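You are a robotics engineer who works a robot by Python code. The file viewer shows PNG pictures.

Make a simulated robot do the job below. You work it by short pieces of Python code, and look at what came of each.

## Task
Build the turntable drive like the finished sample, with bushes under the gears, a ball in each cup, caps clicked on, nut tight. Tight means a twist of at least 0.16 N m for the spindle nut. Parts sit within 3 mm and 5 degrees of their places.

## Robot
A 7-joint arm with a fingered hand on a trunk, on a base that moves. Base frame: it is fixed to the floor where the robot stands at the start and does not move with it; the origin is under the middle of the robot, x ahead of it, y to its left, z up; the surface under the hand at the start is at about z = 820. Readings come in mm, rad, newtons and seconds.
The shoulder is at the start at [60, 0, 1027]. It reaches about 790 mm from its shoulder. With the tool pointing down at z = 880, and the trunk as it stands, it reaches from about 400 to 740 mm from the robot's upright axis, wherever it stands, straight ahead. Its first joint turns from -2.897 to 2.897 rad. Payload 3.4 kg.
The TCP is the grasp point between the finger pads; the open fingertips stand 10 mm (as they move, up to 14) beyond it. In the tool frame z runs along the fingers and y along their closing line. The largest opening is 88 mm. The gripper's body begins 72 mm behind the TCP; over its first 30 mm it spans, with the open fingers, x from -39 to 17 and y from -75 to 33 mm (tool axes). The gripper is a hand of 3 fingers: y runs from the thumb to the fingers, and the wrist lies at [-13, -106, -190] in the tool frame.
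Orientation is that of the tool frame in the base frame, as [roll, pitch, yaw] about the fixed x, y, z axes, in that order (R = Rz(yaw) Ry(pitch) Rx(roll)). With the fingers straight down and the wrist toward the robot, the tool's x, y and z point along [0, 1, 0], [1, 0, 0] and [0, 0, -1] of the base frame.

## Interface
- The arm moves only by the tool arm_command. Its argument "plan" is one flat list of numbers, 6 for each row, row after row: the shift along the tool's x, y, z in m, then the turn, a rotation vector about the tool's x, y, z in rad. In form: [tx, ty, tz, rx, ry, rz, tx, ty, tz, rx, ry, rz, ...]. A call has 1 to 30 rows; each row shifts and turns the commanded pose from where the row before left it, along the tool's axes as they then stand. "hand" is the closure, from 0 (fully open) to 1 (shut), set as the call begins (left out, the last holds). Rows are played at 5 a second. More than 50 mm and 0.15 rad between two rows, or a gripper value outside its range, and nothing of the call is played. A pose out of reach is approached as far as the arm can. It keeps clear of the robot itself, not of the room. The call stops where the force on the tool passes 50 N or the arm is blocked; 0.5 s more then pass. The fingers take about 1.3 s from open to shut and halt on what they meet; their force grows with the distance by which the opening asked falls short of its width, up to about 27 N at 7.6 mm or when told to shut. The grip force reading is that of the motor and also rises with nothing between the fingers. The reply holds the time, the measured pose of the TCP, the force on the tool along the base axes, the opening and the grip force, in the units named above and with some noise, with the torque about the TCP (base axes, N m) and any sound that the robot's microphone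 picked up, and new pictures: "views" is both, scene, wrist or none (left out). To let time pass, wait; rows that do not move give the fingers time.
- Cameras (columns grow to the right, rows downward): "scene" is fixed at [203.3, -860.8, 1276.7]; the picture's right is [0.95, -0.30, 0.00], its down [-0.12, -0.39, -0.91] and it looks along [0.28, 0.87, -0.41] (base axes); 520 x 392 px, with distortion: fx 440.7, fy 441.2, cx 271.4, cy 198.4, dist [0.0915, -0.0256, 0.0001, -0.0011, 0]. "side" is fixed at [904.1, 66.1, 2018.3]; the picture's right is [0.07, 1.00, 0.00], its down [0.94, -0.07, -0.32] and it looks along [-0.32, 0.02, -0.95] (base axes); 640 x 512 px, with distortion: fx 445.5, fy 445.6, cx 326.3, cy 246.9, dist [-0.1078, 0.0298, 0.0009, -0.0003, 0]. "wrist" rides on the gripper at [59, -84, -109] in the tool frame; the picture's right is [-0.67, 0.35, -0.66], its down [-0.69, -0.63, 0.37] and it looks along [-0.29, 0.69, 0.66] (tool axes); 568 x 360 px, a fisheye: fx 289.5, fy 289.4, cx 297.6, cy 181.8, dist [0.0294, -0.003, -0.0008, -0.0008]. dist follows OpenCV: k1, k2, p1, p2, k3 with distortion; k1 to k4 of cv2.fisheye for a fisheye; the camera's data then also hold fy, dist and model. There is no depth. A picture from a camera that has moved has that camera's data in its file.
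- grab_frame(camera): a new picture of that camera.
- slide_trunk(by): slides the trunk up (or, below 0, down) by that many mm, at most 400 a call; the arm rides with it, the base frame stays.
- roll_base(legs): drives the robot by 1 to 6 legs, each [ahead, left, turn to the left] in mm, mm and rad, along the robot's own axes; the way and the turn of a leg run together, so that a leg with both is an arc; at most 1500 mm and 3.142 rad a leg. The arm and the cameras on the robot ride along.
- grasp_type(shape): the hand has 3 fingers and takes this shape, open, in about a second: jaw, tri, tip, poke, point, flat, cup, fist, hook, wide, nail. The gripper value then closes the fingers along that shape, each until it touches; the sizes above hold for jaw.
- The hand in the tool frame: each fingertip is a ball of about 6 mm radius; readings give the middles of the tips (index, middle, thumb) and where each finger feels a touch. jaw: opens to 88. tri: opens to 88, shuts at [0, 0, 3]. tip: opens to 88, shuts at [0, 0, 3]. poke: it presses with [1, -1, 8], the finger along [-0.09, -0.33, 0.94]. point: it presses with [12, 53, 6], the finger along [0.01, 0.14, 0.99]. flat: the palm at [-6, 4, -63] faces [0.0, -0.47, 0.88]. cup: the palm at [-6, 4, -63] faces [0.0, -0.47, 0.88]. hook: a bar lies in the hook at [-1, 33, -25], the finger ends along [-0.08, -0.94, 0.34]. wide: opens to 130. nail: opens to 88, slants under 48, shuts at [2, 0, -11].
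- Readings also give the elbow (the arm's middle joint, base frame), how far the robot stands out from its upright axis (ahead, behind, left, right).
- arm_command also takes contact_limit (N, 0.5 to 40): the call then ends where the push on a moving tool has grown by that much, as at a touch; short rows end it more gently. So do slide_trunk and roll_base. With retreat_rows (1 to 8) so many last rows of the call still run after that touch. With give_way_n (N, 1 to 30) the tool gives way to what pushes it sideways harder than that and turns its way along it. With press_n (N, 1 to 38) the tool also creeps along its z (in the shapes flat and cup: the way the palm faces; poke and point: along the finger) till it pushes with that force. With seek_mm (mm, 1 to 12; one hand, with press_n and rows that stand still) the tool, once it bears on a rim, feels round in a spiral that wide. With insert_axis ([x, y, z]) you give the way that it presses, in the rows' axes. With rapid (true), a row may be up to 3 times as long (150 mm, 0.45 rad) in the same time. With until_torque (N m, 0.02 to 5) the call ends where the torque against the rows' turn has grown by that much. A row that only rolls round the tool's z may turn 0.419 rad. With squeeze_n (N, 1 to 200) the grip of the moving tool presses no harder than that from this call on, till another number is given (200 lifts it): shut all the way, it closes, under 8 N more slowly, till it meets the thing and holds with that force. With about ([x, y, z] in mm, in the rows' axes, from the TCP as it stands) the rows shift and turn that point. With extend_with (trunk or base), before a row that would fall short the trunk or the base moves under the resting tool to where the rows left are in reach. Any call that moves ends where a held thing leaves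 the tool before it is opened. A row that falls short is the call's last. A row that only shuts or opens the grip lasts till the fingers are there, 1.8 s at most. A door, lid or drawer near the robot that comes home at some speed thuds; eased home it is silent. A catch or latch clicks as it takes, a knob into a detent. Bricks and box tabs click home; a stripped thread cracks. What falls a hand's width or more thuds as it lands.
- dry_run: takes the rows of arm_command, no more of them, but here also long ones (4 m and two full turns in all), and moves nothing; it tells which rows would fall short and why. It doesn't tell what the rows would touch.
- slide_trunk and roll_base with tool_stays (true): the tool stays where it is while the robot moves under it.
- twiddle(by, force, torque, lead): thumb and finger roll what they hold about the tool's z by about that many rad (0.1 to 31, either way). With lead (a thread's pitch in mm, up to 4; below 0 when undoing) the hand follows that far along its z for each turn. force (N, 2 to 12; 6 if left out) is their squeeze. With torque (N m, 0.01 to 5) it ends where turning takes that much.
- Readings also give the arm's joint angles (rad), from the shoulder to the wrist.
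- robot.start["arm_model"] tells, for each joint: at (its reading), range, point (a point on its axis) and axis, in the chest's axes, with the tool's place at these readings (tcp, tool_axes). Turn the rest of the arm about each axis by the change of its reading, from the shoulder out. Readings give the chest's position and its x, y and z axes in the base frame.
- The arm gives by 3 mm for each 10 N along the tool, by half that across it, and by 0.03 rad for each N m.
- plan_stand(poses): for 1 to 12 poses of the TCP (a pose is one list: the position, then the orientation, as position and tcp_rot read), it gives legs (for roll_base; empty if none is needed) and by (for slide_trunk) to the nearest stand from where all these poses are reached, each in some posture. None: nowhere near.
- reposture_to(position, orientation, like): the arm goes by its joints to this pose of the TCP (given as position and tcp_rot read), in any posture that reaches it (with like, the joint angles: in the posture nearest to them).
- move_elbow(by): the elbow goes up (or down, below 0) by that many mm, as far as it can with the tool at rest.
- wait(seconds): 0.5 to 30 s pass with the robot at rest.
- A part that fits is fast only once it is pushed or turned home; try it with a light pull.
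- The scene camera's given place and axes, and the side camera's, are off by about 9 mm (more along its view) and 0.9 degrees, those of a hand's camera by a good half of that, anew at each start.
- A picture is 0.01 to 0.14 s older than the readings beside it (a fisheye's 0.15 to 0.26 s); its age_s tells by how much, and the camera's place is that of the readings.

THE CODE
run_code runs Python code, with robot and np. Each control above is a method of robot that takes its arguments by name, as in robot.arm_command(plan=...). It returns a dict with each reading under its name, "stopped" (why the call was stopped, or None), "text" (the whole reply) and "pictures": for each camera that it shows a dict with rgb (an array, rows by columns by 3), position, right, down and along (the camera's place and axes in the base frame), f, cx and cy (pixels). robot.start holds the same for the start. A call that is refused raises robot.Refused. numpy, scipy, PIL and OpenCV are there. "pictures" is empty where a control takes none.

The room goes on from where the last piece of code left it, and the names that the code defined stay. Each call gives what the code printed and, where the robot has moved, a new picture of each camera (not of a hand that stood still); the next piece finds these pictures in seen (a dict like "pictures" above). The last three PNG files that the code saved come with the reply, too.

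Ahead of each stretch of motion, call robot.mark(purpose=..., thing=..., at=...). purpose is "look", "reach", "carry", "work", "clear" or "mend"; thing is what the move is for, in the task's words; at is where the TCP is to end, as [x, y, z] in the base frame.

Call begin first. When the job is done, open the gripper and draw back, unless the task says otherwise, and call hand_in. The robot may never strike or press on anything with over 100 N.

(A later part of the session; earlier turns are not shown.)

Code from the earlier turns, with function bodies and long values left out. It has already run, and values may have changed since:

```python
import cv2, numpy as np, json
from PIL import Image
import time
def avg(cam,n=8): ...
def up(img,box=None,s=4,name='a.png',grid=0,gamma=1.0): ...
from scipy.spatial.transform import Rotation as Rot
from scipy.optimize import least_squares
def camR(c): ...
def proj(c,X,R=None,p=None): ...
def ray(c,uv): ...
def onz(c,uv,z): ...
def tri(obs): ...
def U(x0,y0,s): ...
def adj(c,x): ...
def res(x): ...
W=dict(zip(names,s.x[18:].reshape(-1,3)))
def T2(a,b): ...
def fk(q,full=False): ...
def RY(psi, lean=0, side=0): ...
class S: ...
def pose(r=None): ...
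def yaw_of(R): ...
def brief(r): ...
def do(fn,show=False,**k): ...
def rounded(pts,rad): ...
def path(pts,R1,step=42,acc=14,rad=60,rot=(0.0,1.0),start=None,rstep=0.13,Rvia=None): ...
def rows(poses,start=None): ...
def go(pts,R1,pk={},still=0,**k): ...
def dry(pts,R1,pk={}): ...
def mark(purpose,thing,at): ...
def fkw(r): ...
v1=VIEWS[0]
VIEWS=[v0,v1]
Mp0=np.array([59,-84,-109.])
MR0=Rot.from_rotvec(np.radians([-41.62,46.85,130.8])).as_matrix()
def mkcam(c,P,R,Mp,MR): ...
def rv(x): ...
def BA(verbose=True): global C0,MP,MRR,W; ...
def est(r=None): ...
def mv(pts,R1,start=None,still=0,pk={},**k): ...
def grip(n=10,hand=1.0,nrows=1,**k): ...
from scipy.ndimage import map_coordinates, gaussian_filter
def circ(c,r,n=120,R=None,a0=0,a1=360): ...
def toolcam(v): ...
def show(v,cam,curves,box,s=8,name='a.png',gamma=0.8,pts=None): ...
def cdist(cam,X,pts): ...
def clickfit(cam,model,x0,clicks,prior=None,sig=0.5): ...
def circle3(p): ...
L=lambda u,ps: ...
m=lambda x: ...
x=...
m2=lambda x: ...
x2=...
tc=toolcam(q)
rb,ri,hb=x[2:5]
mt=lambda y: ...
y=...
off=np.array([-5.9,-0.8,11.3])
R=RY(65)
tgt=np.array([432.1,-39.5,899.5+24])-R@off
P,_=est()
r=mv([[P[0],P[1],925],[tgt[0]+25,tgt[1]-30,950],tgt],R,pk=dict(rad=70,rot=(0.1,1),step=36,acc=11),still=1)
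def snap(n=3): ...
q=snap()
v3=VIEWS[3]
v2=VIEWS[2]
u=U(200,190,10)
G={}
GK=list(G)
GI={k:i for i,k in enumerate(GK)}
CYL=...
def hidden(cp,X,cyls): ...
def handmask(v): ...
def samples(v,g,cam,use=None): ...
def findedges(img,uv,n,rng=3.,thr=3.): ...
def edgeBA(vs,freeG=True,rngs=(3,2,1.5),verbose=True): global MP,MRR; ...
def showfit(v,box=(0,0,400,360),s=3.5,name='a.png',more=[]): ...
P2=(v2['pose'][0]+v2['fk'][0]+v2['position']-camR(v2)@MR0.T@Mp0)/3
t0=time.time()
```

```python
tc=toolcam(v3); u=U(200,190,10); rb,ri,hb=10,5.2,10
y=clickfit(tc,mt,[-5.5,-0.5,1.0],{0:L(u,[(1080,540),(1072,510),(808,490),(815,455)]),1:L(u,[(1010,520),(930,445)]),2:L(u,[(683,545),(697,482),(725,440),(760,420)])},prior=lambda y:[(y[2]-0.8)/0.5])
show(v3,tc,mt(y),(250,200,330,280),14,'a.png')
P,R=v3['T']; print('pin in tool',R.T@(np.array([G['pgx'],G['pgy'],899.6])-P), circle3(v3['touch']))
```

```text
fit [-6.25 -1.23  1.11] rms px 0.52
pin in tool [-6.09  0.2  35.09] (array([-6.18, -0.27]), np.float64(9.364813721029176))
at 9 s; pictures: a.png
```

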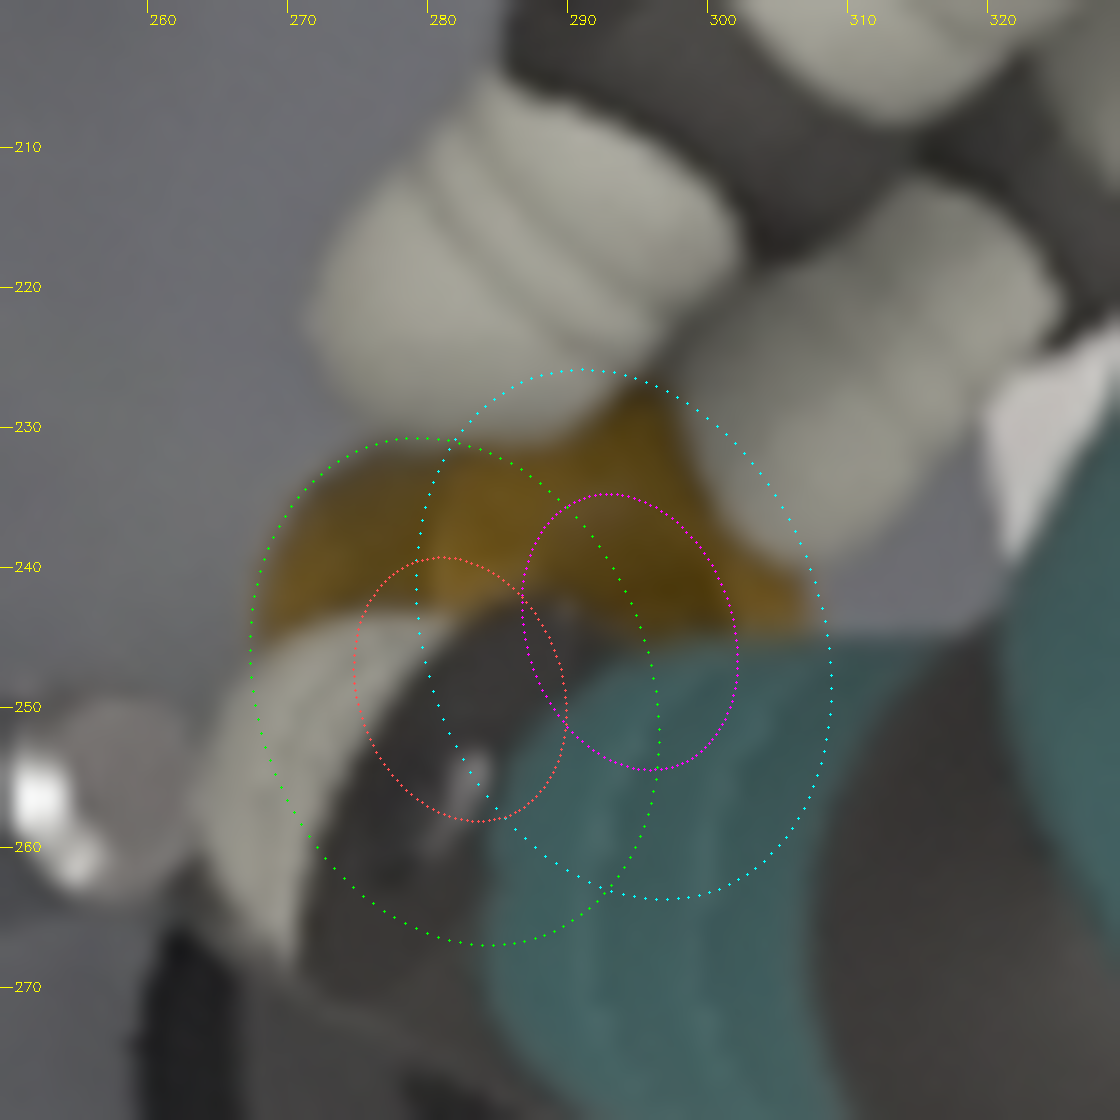

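```python
def line(pts,R1,steps,start=None,**k):
    st=start or est(); ps=[]; p0=st[0]
    for j,(p,n) in enumerate(zip(pts,steps)):
        p=np.array(p,float)
        for i in range(1,n+1):
            f=i/n if j==0 else 1
            ps.append((p0+(p-p0)*i/n, st[1]@rv(Rot.from_matrix(st[1].T@R1).as_rotvec()*f)))
        p0=p
    S.aim=ps[-1]
    r=do('arm_command',plan=rows(ps,st),**k); print('    aim',ps[-1][0],'est-aim',est()[0]-ps[-1][0]); return r
off=np.array([-6.2,-0.8,11.0]); R=RY(65); pin=np.array([G['pgx'],G['pgy']])
T=lambda z:np.r_[pin,z]-R@off
r=line([T(904),T(894),T(860.3)],R,[4,4,7],start=v3['T'],contact_limit=4)
q=snap(); up(q['f32'],(200,170,330,300),8,'a.png',10,0.7)
```

```text
t 12.3 P [428.1 -35.7 871.2] yaw 64.9 z [-0.004, 0.003, -1.0] F [-0.5, -0.7, 1.1] T [-0.01, 0.02, 0.01] gap 11.2 grip 9.7 stop: None
    touch: [[1.7, 2.6, 2.4], [-8.6, 8.4, 2.8], [-0.5, -8.9, 2.3]] | joints allow a turn about the tool's z of: [1.047, -2.618]
    aim [427.36 -36.95 871.3 ] est-aim [0.83 0.47 0.67]
view 4 meas [428.1 -35.7 871.2] fk [428.29 -37.25 872.74] cam [426.29 -36.63 871.11]
at 12 s; pictures: scene, wrist, side, a.png
```

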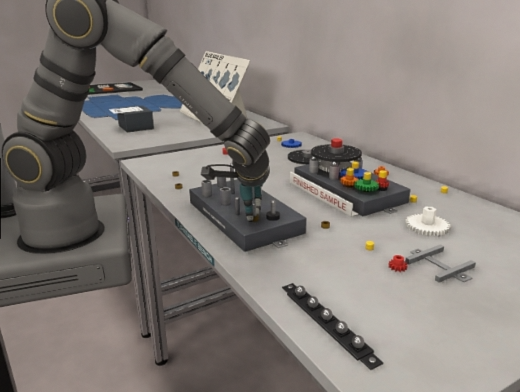

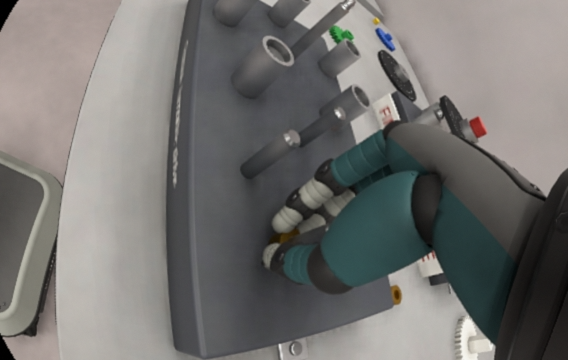

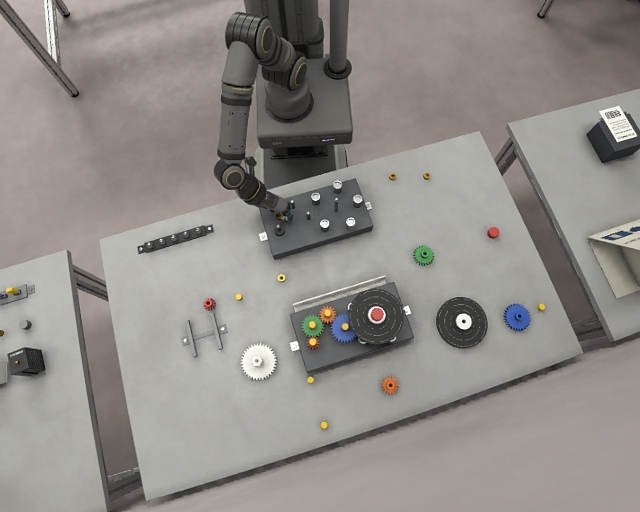

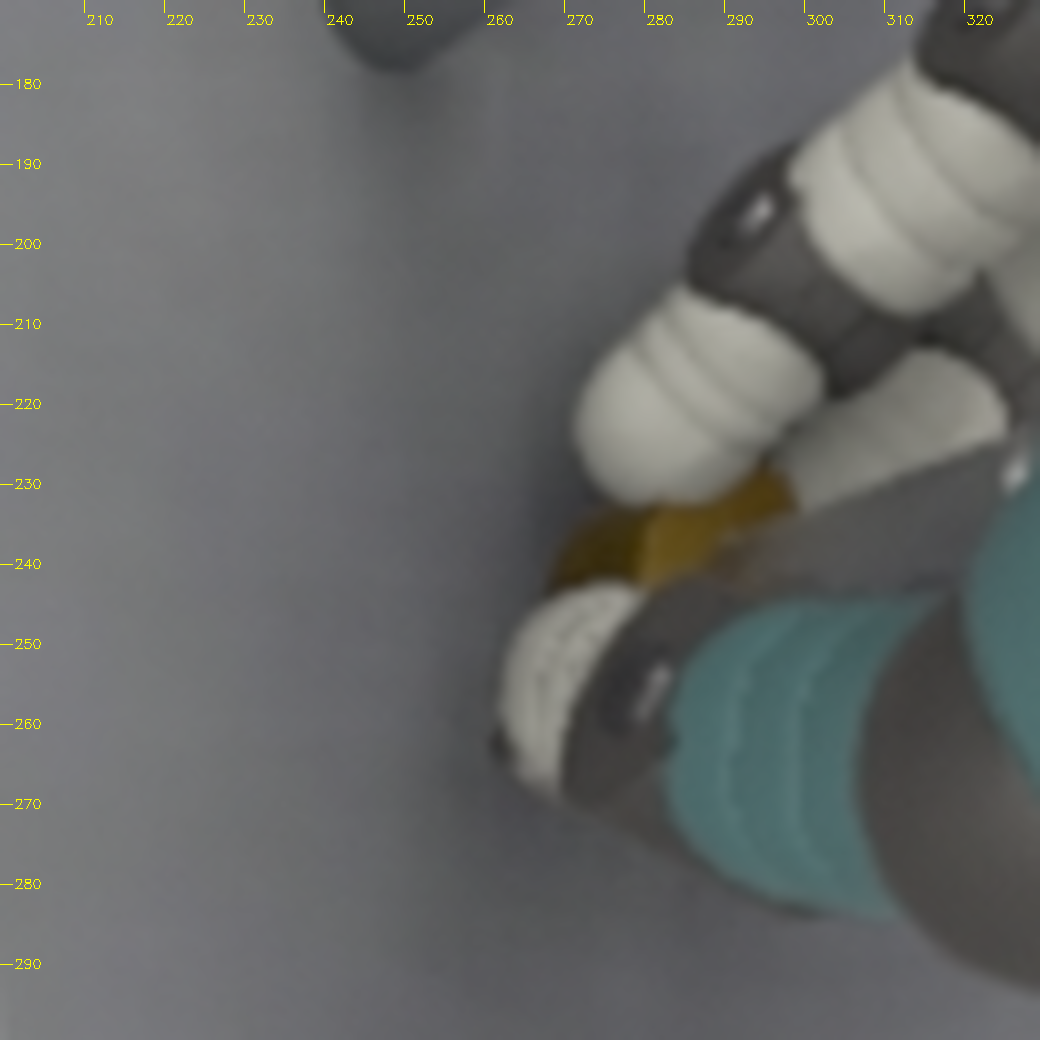

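```python
def leave(pts,R1,hand,up_to,pk={},thing=None,**k):
    # open, rise straight and flow on along pts
    st=k.pop('start',None) or est()
    ps=[st]+path([[st[0][0],st[0][1],up_to]]+list(pts),R1,start=st,**pk); ps.append(ps[-1])
    assert len(ps)<=30,len(ps)
    S.aim=ps[-1]; r=do('arm_command',plan=rows(ps,st),hand=hand,**k); print('    n',len(ps),'aim',ps[-1][0],'est-aim',est()[0]-ps[-1][0]); return r
def cylcurves(cam,x,y,r,z0,z1,ri=None,n=28,bottom=True,R=None):
    # visible edges of an upright cylinder: top rim, bore, near half of the foot, two flanks
    cp=np.array(cam['position']); d=cp[:2]-[x,y]; a0=np.degrees(np.arctan2(d[1],d[0])); da=np.degrees(np.arccos(min(1,r/np.linalg.norm(d))))
    out=[circ([x,y,z1],r,n,a1=360-360/n)]
    if ri: out.append(circ([x,y,z1],ri,n//2,a1=360-720/n))
    if bottom:
        out.append(circ([x,y,z0],r,n//2,a0=a0-da+6,a1=a0+da-6))
        for sg in (-1,1):
            a=np.radians(a0+sg*da); out.append(np.array([[x+r*np.cos(a),y+r*np.sin(a),z0+(z1-z0)*f] for f in np.linspace(.2,.8,3)]))
    return out
def autofit(v,cam,model,x0,prior=None,rngs=(5,3,2,1.5),mask=None,thr=3,verbose=True):
    x=np.array(x0,float)
    for rng in rngs:
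        cs=model(x); uvs=[proj(cam,c) for c in cs]; t=np.concatenate([np.gradient(k,axis=0) for k in uvs]); uv=np.concatenate(uvs)
        t/=np.linalg.norm(t,axis=1)[:,None]; n=np.stack([-t[:,1],t[:,0]],1)
        e,ok,b=findedges(v['f32'],uv,n,rng,thr)
        ok&=(uv[:,0]>3)&(uv[:,0]<v['f32'].shape[1]-4)&(uv[:,1]>3)&(uv[:,1]<v['f32'].shape[0]-4)
        if mask is not None: ok[ok]&=mask[uv[ok,1].round().astype(int),uv[ok,0].round().astype(int)]==0
        w=np.clip(b/12,.2,1)[ok]
        def res(x):
            z=((proj(cam,np.concatenate(model(x)))-e)*n).sum(1)[ok]*w/.4
            z=np.sign(z)*np.sqrt(np.log1p(z*z))
            return np.r_[z,prior(x)] if prior else z
        x=least_squares(lambda d:res(x+d),np.zeros(len(x)),jac='3-point').x+x
    z=((proj(cam,np.concatenate(model(x)))-e)*n).sum(1)[ok]
    if verbose: print('autofit',x,'n',ok.sum(),'mad %.2f'%np.median(abs(z)))
    return x
def around(cam,X,half=45):
    uv=proj(cam,np.array(X,float))[0]; x0=int(np.clip(uv[0]-half,0,568-2*half)); y0=int(np.clip(uv[1]-half,0,360-2*half)); return (x0,y0,x0+2*half,y0+2*half)
def findbush(q,key,name='a.png'):
    m=lambda x:cylcurves(q['cam'],x[0],x[1],10,x[2]-10,x[2],5.2)
    x=autofit(q,q['cam'],m,[W[key][0],W[key][1],830.5],prior=lambda x:[(x[2]-830.5)/.2],mask=handmask(q))
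    show(q,q['cam'],m(x),around(q['cam'],x),8,name); print(key,x,'was',W[key]); return x
b=W['B2']; R=RY(0); tgt=np.r_[b[:2],875]-R@[-1,0,0]
mark('reach','bush for the orange gear',[tgt[0],tgt[1],830])
leave([[tgt[0],tgt[1],945],tgt],R,0.54,945,pk=dict(rad=42,rot=(0.2,0.95),step=38,acc=12))
q=snap(); edgeBA([q],freeG=False); xb=findbush(q,'B2')
```

```text
t 17.5 P [599.4 -39.4 873.8] yaw -0.0 z [-0.003, 0.003, -1.0] F [-0.4, -0.4, -0.3] T [-0.02, 0.01, -0.02] gap 40.4 grip 0.1 stop: None
    joints allow a turn about the tool's z of: [1.92, -1.571]
    n 16 aim [599.81 -42.57 875.  ] est-aim [-0.88  2.66 -1.77]
view 5 meas [599.4 -39.4 873.8] fk [598.45 -40.41 872.66] cam [596.51 -41.33 873.32]
n 8 mad 0.16 D [-1.04 -0.25 -0.1  -0.    0.    0.02] T [597.08 -40.63 873.16]
autofit [598.95 -43.6  830.38] n 52 mad 0.19
B2 [598.95 -43.6  830.38] was [599.81 -43.57 830.25]
at 17 s; pictures: scene, wrist, side, a.png
```

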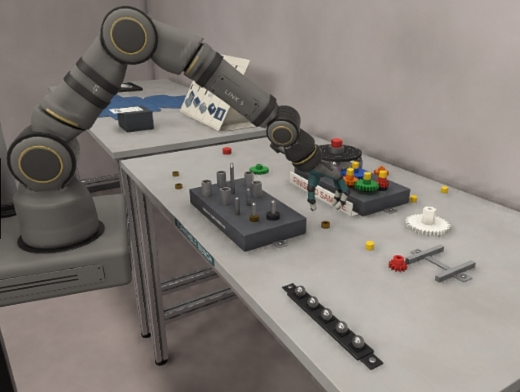

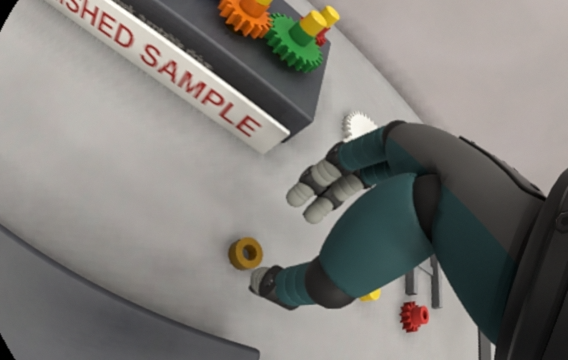

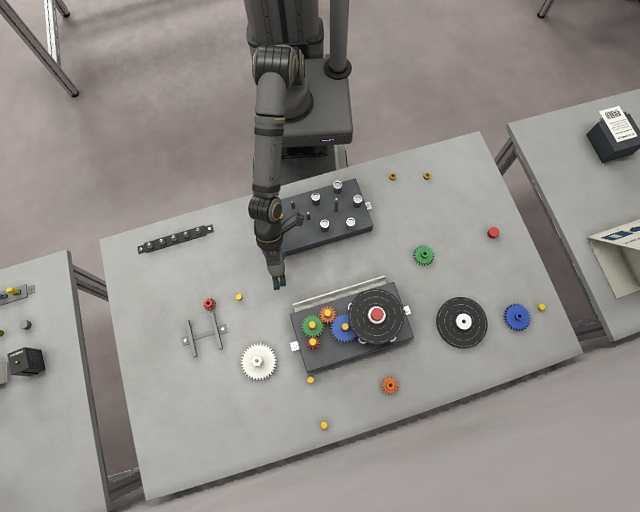

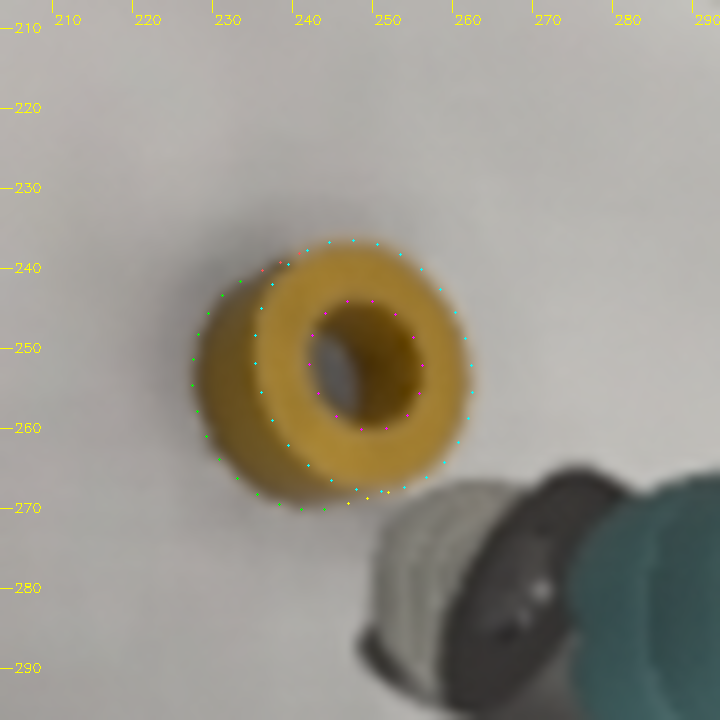

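```python
R=RY(0); tgt=np.r_[xb[:2],xb[2]+0.0]-R@np.array([-1,0,0])
mv([tgt],R,start=q['T'],pk=dict(acc=7))
r=grip(10); print(circle3(r['touch']) if len(r['touch'])==3 else r['touch'])
q=snap(); up(q['f32'],(250,200,330,280),12,'a.png',10,0.7)
```

```text
t 19.0 P [602.  -44.3 831.3] yaw 0.1 z [0.008, 0.0, -1.0] F [-0.3, 0.2, -0.2] T [0.04, 0.02, 0.01] gap 40.4 grip 0.1 stop: None
    joints allow a turn about the tool's z of: [1.92, -1.571]
    aim [598.95 -42.6  830.38] est-aim [ 2.86 -2.1   0.81]
t 21.0 P [602.1 -43.9 831.2] yaw 0.1 z [0.008, 0.0, -1.0] F [-0.4, -0.4, 0.1] T [0.01, -0.02, 0.02] gap 12.1 grip 10.1 stop: None
    mean force: [0.06, 0.04, 0.29] | touch: [[3.8, 10.6, 2.8], [-7.1, 8.5, 3.2], [-0.3, -7.4, 2.9]] | joints allow a turn about the tool's z of: [1.92, -1.571]
    tips [[6.5, 13.3, 3.5], [-9.0, 10.7, 2.8], [1.0, -11.4, 2.1]]
(array([-0.2 ,  2.05]), np.float64(9.44558784110547))
view 6 meas [602.1 -43.9 831.2] fk [601.35 -43.92 830.02] cam [599.66 -44.82 830.64]
at 21 s; pictures: scene, wrist, side, a.png
```

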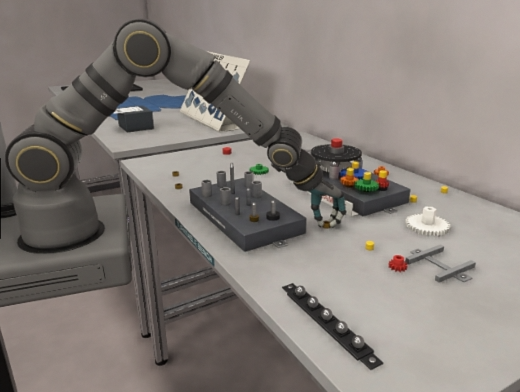

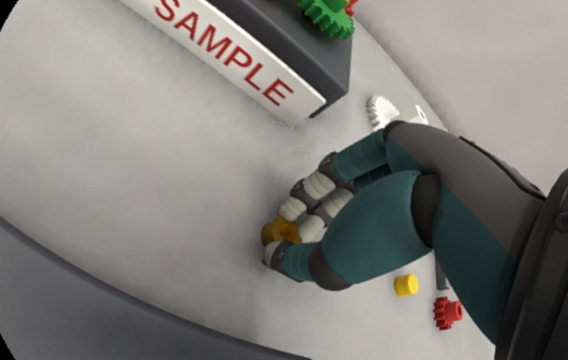

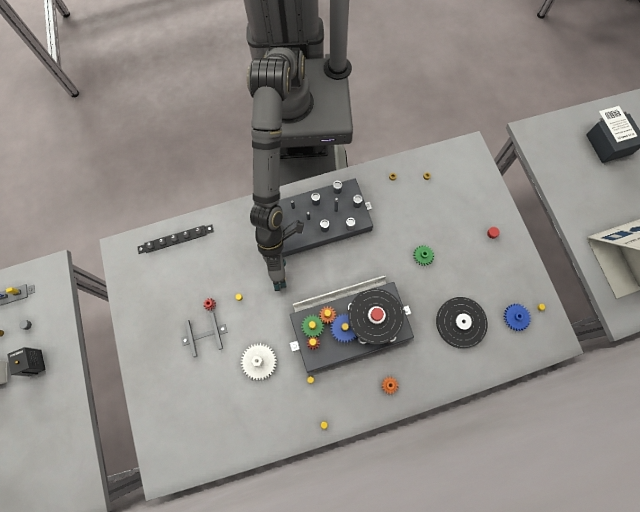

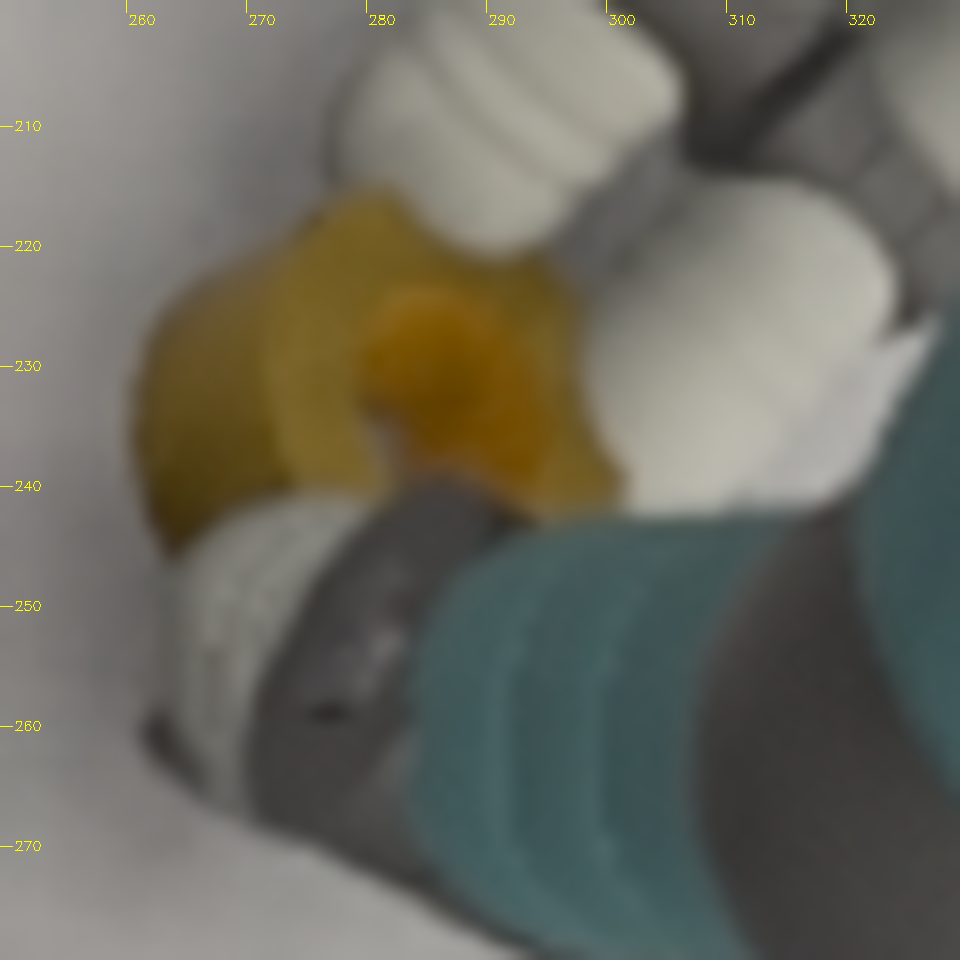

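```python
def colmask(v,rgb,tol=0.09,dil=3):
    f=v['f32']+8; ch=f/f.sum(2,keepdims=True); c=np.array(rgb,float)+8; c/=c.sum()
    m=(np.linalg.norm(ch-c,axis=2)<tol).astype(np.uint8)
    return m
def tipmask(v,rad=7.2):
    tc=toolcam(v); m=np.zeros((360,568),np.uint8); t=v['tips']
    for i in range(3):
        uv=proj(tc,t[i])[0]; rp=rad/np.linalg.norm(t[i]-tc['position'])*289.5
        d=np.array([25,-22]) if i<2 else np.array([70,12])
        cv2.line(m,tuple(int(round(k)) for k in uv),tuple(int(round(k)) for k in uv+d),1,int(2*rp+(2 if i<2 else 4)))
        if i==2: cv2.line(m,tuple(int(round(k)) for k in uv+[10,4]),tuple(int(round(k)) for k in uv+[70,12]),1,46)
    cv2.fillPoly(m,[np.array([(318,250),(335,215),(385,175),(568,120),(568,360),(400,360),(310,315)])],1)
    return m
def inhand(q,r,h,ri,y0,zsig=.5,name='a.png',rngs=(3,2,1.5),extra=None,half=40):
    # the tool frame's z points down; flip to reuse the upright cylinder
    F=np.diag([1,-1,-1.]); cam=mkcam(q,np.zeros(3),F,MP,MRR)
    m=lambda x:cylcurves(cam,x[0],-x[1],r,-x[2]-h,-x[2],ri,n=40)+(extra(cam,x) if extra else [])
    mk=tipmask(q)
    x=autofit(q,cam,m,y0,prior=lambda x:[(x[2]-y0[2])/zsig],rngs=rngs,mask=mk)
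    X=[c[mk[tuple(np.clip(proj(cam,c).round().astype(int),0,[567,359]).T[::-1])]==0] for c in m(x)]
    show(q,cam,[c for c in X if len(c)],around(cam,[x[0],-x[1],-x[2]-h/2],half),int(400/half),name,0.7)
    return x
y=inhand(q,10,10,5.2,[-0.2,2.05,0.3])
R=RY(0); pin=np.array([G['pox'],G['poy']]); off=np.r_[y[:2],y[2]+10]; T=lambda z:np.r_[pin,z]-R@off
P,_=est()
dry([[P[0],P[1],935],T(935)+[30,0,0],T(924),T(860)],R)
```

```text
autofit [0.44 0.44 0.39] n 22 mad 0.24
11 every row is in reach
fingertips at the last pose, as now bent (base frame): [[418.0, 5.0, 869.0], [416.0, -10.0, 869.0], [393.0, 0.0, 871.0]]
at 21 s; pictures: scene, wrist, side, a.png
```

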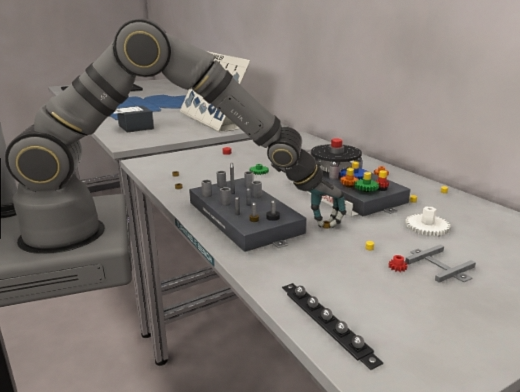

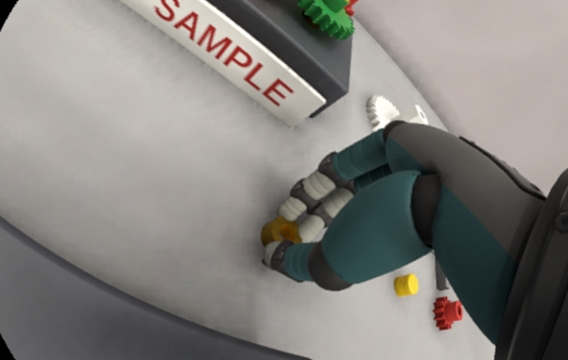

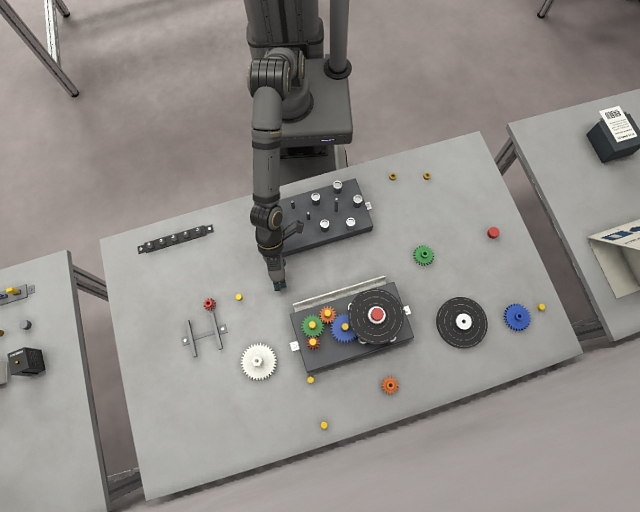

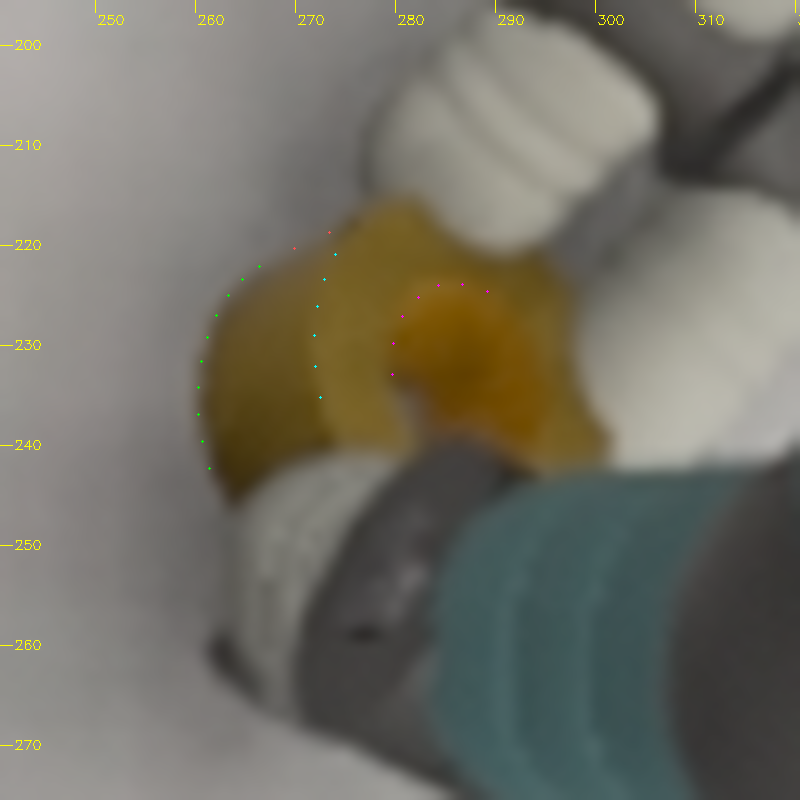

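```python
_do=do
S.plans=[]
def do(fn,show=False,**k):
    r=_do(fn,show,**k)
    if fn=='arm_command': S.plans.append((k,r))
    return r
def est(r=None):
    r=r or S.last; P,R=pose(r); Pf,Rf=fkw(r)
    for v in VIEWS[-1:]:
        if np.allclose(v['pose'][0],P) : return v['T']
    return (P+Pf)/2,Rot.from_matrix([R,Rf]).mean().as_matrix()
off=np.array([0.4,0.6,10.4]); P,_=est()
mark('carry','bush for the orange gear',T(860))
mv([[P[0],P[1],945],T(935)+[35,0,0],T(916)],R,pk=dict(rad=70,step=36,acc=11),still=1)
q=snap(); edgeBA([q],freeG=False); y=inhand(q,10,10,5.2,y,name='b.png'); print(circle3(q['touch']))
showfit(q,(100,60,340,340),4)
P,Rq=q['T']; print('pin in tool',Rq.T@(np.r_[pin,899.6]-P))
```

```text
t 24.2 P [405.8  -0.2 928. ] yaw 0.2 z [-0.003, -0.004, -1.0] F [0.0, 0.1, -0.3] T [0.02, 0.0, 0.04] gap 12.4 grip 9.5 stop: None
    touch: [[2.8, 10.6, 2.8], [-7.0, 8.0, 3.0], [-1.1, -7.5, 1.5]] | joints allow a turn about the tool's z of: [0.0, 0.0]
    aim [405.63  -1.16 926.4 ] est-aim [0.18 0.94 1.3 ]
view 7 meas [405.8  -0.2 928. ] fk [405.81  -0.25 927.39] cam [404.7    0.19 927.96]
n 350 mad 0.48 D [-0.  0. -0.  0.  0.  0.] T [405.44  -0.09 927.79]
autofit [-0.38  0.28  0.21] n 24 mad 0.18
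(array([-0.1 ,  1.75]), np.float64(9.308360560786216))
pin in tool [-0.55  0.87 28.19]
at 24 s; pictures: scene, wrist, side, b.png, a.png
```

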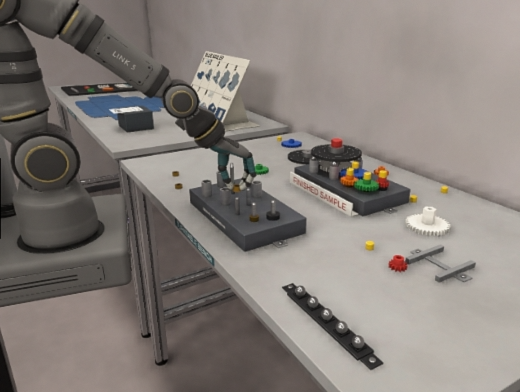

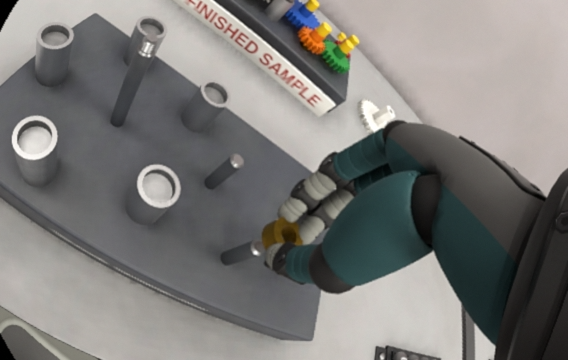

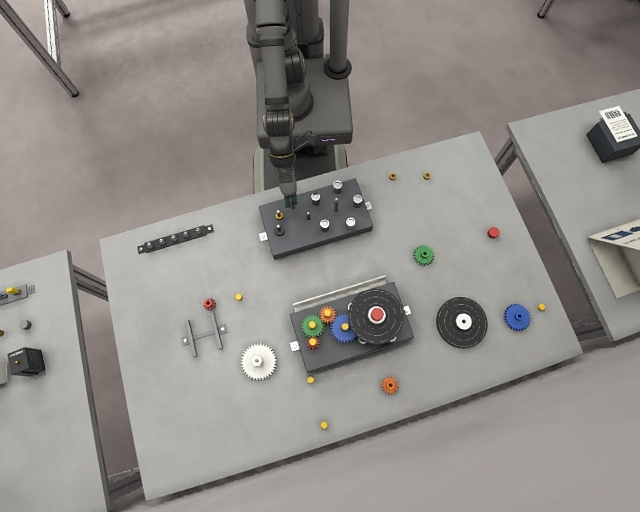

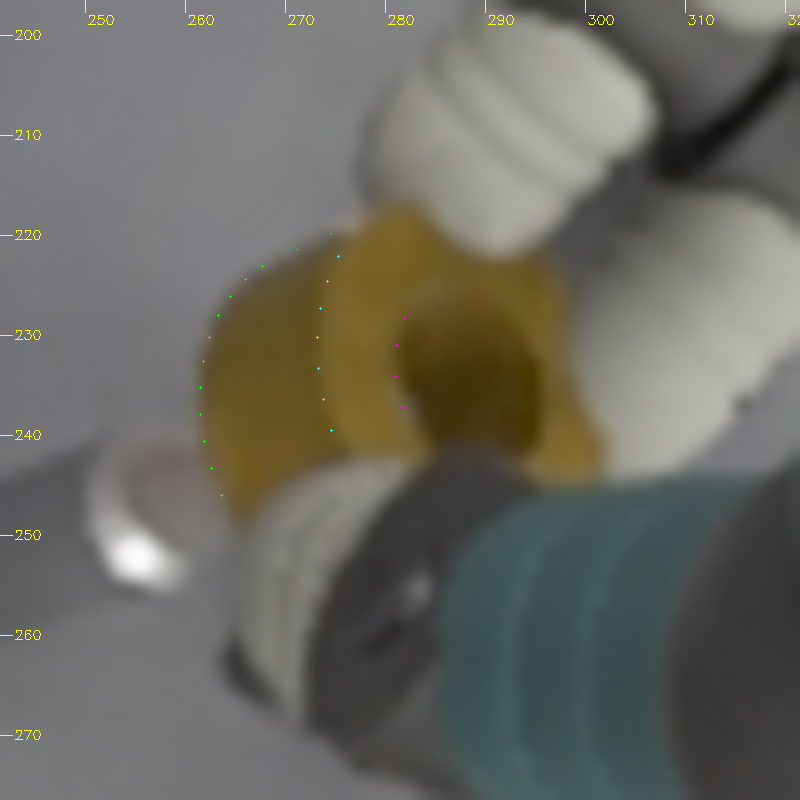

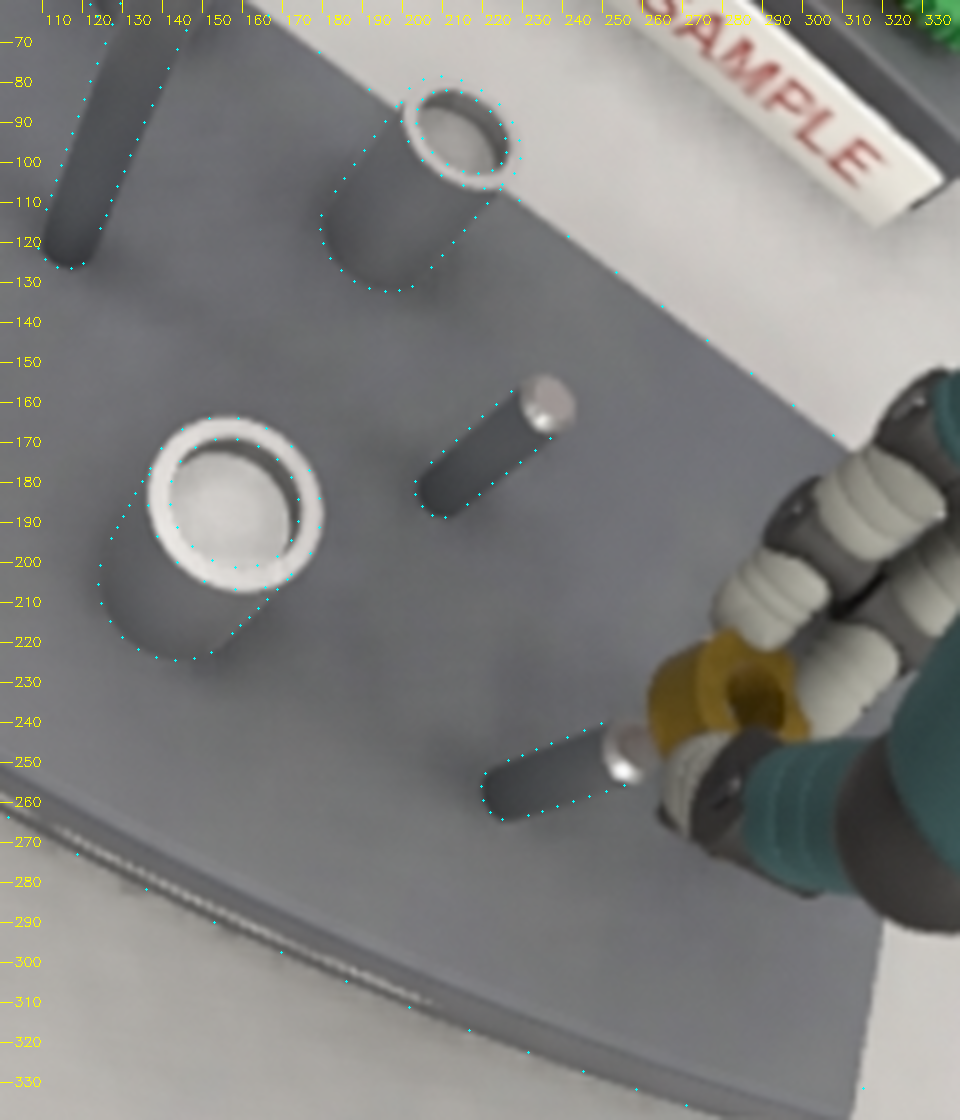

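```python
_ls=least_squares
import scipy.optimize as so
def least_squares(f,x0,**k):
    x0=np.array(x0,float); k.pop('diff_step',None)
    s=so.least_squares(lambda d:f(x0+d),np.zeros(len(x0)),**k); s.x=s.x+x0; return s
for v in VIEWS[4:]: v['extra']=[(G['pgx'],G['pgy'],11.5,859,871)]
edgeBA([VIEWS[i] for i in (0,1,2,3,4,6,7)],rngs=(3,2,1.5))
y=inhand(q,10,10,5.2,y,name='b.png')
showfit(q,(100,60,340,340),4)
P,Rq=q['T']; pin=np.array([G['pox'],G['poy']]); print('pin in tool',Rq.T@(np.r_[pin,899.6]-P))
for i in (0,1,2,3,4,6,7):
    v=VIEWS[i]; Rc=camR(v)@MR0.T; Pc=v['position']-Rc@Mp0
    print(i,v['T'][0]-v['pose'][0],v['T'][0]-v['fk'][0],v['T'][0]-Pc,[np.degrees(Rot.from_matrix(v['T'][1]@R_.T).as_rotvec()) for R_ in (v['pose'][1],v['fk'][1],Rc)])
```

```text
n 338 mad 0.15 D [-0.14 -0.08 -0.01 -0.01  0.01  0.07] T [ 396.73 -190.17 1149.74]
n 83 mad 0.07 D [ 0.31 -0.26  0.05 -0.01  0.01 -0.01] T [ 535.6  -152.61  874.59]
n 36 mad 0.07 D [ 0.18  0.02 -0.07  0.    0.   -0.01] T [ 533.55 -150.81  831.17]
n 431 mad 0.13 D [ 0.09  0.01 -0.49  0.04  0.04 -0.19] T [426.95 -38.05 934.62]
n 274 mad 0.14 D [-0.14  0.33  0.63 -0.02  0.    0.04] T [427.43 -36.2  872.32]
n 7 mad 0.16 D [-0.26 -0.06 -0.03 -0.   -0.    0.02] T [600.78 -44.27 830.59]
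n 347 mad 0.10 D [-0.    0.22 -0.06 -0.04 -0.    0.09] T [405.43   0.14 927.72]
M [-3.    0.6   1.47 -0.59  0.1  -0.27]
{'pgx': 432.64, 'pgy': -40.44, 'pox': 406.18, 'poy': -0.89, 'pbx': 442.46, 'pby': 40.65, 'prx': 475.22, 'pry': -41.22, 'psx': 423.3, 'psy': 118.33, 'c1x': 393.92, 'c1y': 63.63, 'c2x': 361.72, 'c2y': 125.98, 'c3x': 408.47, 'c3y': 178.42, 'c4x': 474.23, 'c4y': 153.63, 'c5x': 474.67, 'c5y': 83.48, 'NRx': 394.57, 'NRy': -99.75, 'NLx': 326.25, 'NLy': 179.82, 'FLx': 475.75, 'FLy': 216.98, 'FRx': 544.37, 'FRy': -62.97, 'zt': 821.21, 'zp': 859.6, 'zb': 869.45, 'zpin': 898.1, 'zs': 925.14, 'zc': 895.61, 'rp': 4.9, 'rc': 12.0, 'rci': 9.15, 'rboss': 14.95}
autofit [-0.34  0.19  0.04] n 24 mad 0.18
pin in tool [-0.88  0.83 28.13]
0 [-0.97 -0.97 -0.26] [-0.55 -0.02 -0.04] [1.09 0.73 0.28] [array([-0.03, -0.03,  0.15]), array([-0.03,  0.01,  0.03]), array([0.03, 0.04, 0.02])]
1 [-0.5  -0.41  0.09] [-0.14  0.06 -0.17] [ 1.58 -0.44  0.23] [array([ 0.04,  0.07, -0.05]), array([-0.03, -0.  , -0.01]), array([-0.03, -0.04,  0.04])]
2 [-0.65 -1.31 -0.33] [ 0.36  1.36 -0.57] [0.82 0.01 0.69] [array([-0.01,  0.12,  0.01]), array([ 0.05, -0.1 ,  0.01]), array([-0.04, -0.03, -0.05])]
3 [-0.15  0.15 -0.38] [-0.22  0.8  -0.81] [ 0.64 -0.92 -0.28] [array([ 0.08,  0.04, -0.12]), array([ 0.01,  0.07, -0.18]), array([ 0.04,  0.  , -0.27])]
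4 [-0.67 -0.5   1.12] [-0.87  1.05 -0.43] [1.14 0.43 1.2 ] [array([-0.08, -0.05,  0.15]), array([ 0.03,  0.02, -0.03]), array([-0.  ,  0.04, -0.01])]
6 [-1.32 -0.37 -0.61] [-0.57 -0.35  0.57] [ 1.11  0.55 -0.05] [array([0.04, 0.08, 0.02]), array([ 0.02, -0.11, -0.01]), array([-0.06,  0.02,  0.04])]
7 [-0.37  0.34 -0.28] [-0.38  0.39  0.33] [ 0.73 -0.05 -0.24] [array([-0.08,  0.02,  0.07]), array([0.01, 0.01, 0.14]), array([-0.06, -0.04,  0.07])]
at 24 s; pictures: b.png, a.png
```

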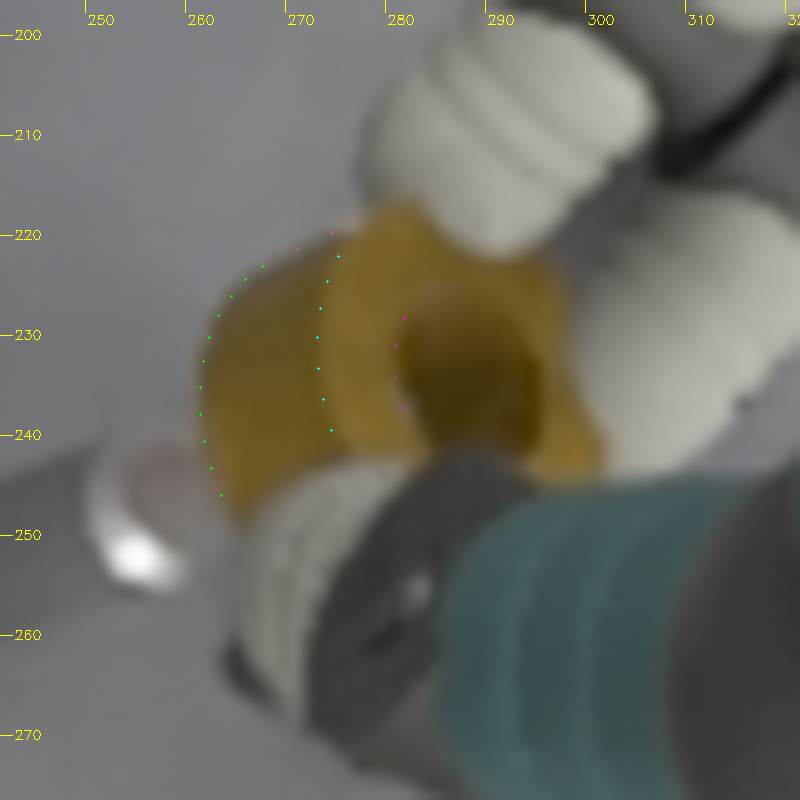

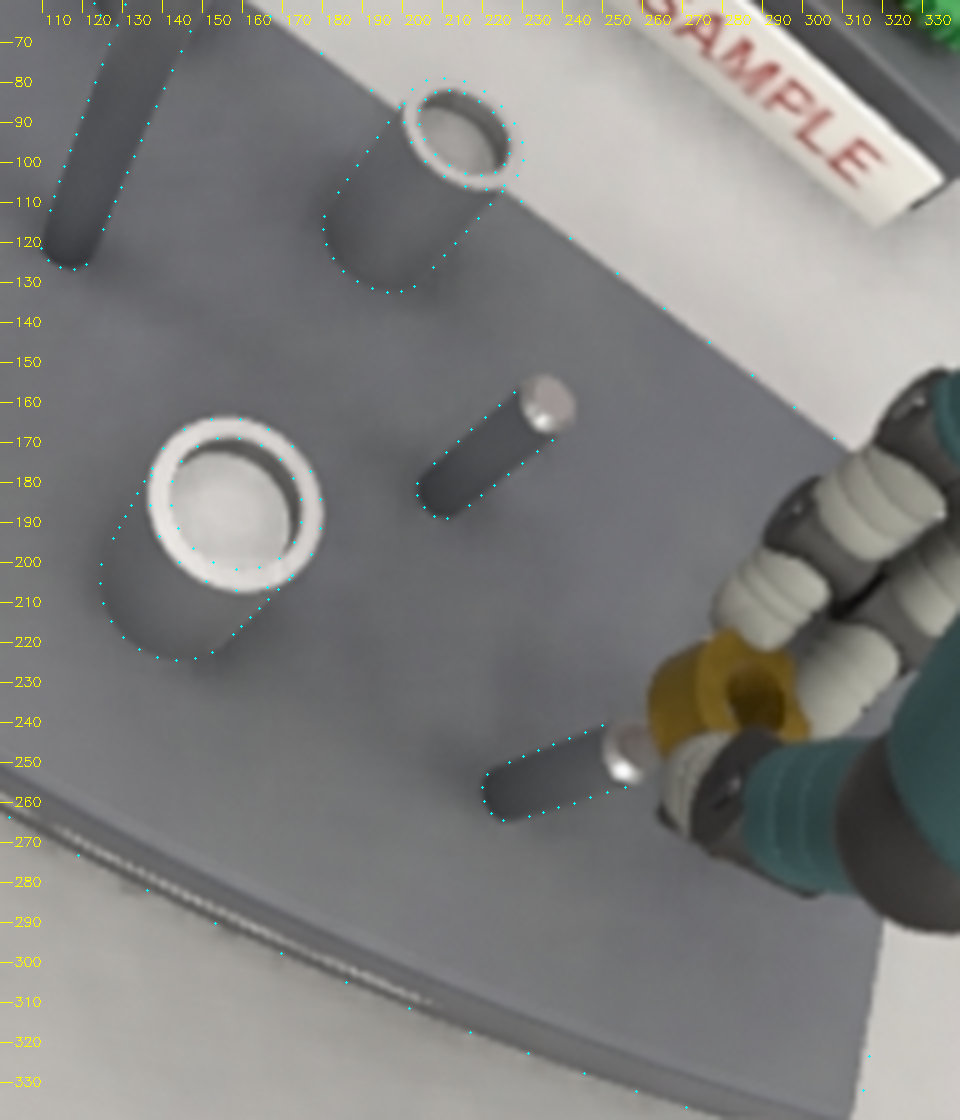

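```python
off=np.array([-0.3,0.5,10.2]); R=RY(0)
r=line([T(904),T(894),T(860.2)],R,[3,4,7],start=q['T'],contact_limit=4)
if r['stopped'] is None or est()[0][2]<873:
    b=W['B3']; R=RY(42); tgt=np.r_[b[:2],872]-R@[-1,0,0]
    mark('reach','bush for the blue gear',[tgt[0],tgt[1],830])
    leave([[375,130,972],[tgt[0],tgt[1],940],tgt],R,0.54,955,pk=dict(rad=50,rot=(0.15,0.9),step=40,acc=12))
    q=snap(); xb=findbush(q,'B3')
```

```text
t 27.7 P [406.1  -0.7 872. ] yaw -0.5 z [0.001, -0.002, -1.0] F [0.2, -1.3, -0.2] T [0.02, -0.03, -0.01] gap 12.5 grip 9.6 stop: None
    touch: [[2.8, 10.2, 2.5], [-6.6, 7.8, 3.4], [0.3, -9.4, 2.2]] | joints allow a turn about the tool's z of: [0.0, 0.0]
    aim [405.68  -0.59 870.4 ] est-aim [0.22 0.03 1.14]
t 33.3 P [313.1 296.7 875.5] yaw 42.0 z [-0.0, 0.003, -1.0] F [0.1, 1.2, -0.1] T [0.0, -0.04, 0.01] gap 37.2 grip 0.1 stop: None
    joints allow a turn about the tool's z of: [3.491, 0.0]
    n 16 aim [311.2  295.79 872.  ] est-aim [1.83 0.74 3.26]
view 8 meas [313.1 296.7 875.5] fk [312.97 296.36 875.01] cam [310.74 295.5  874.59]
autofit [312.87 294.56 830.39] n 53 mad 0.15
B3 [312.87 294.56 830.39] was [311.87 295.05 830.25]
at 33 s; pictures: scene, wrist, side, a.png
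```

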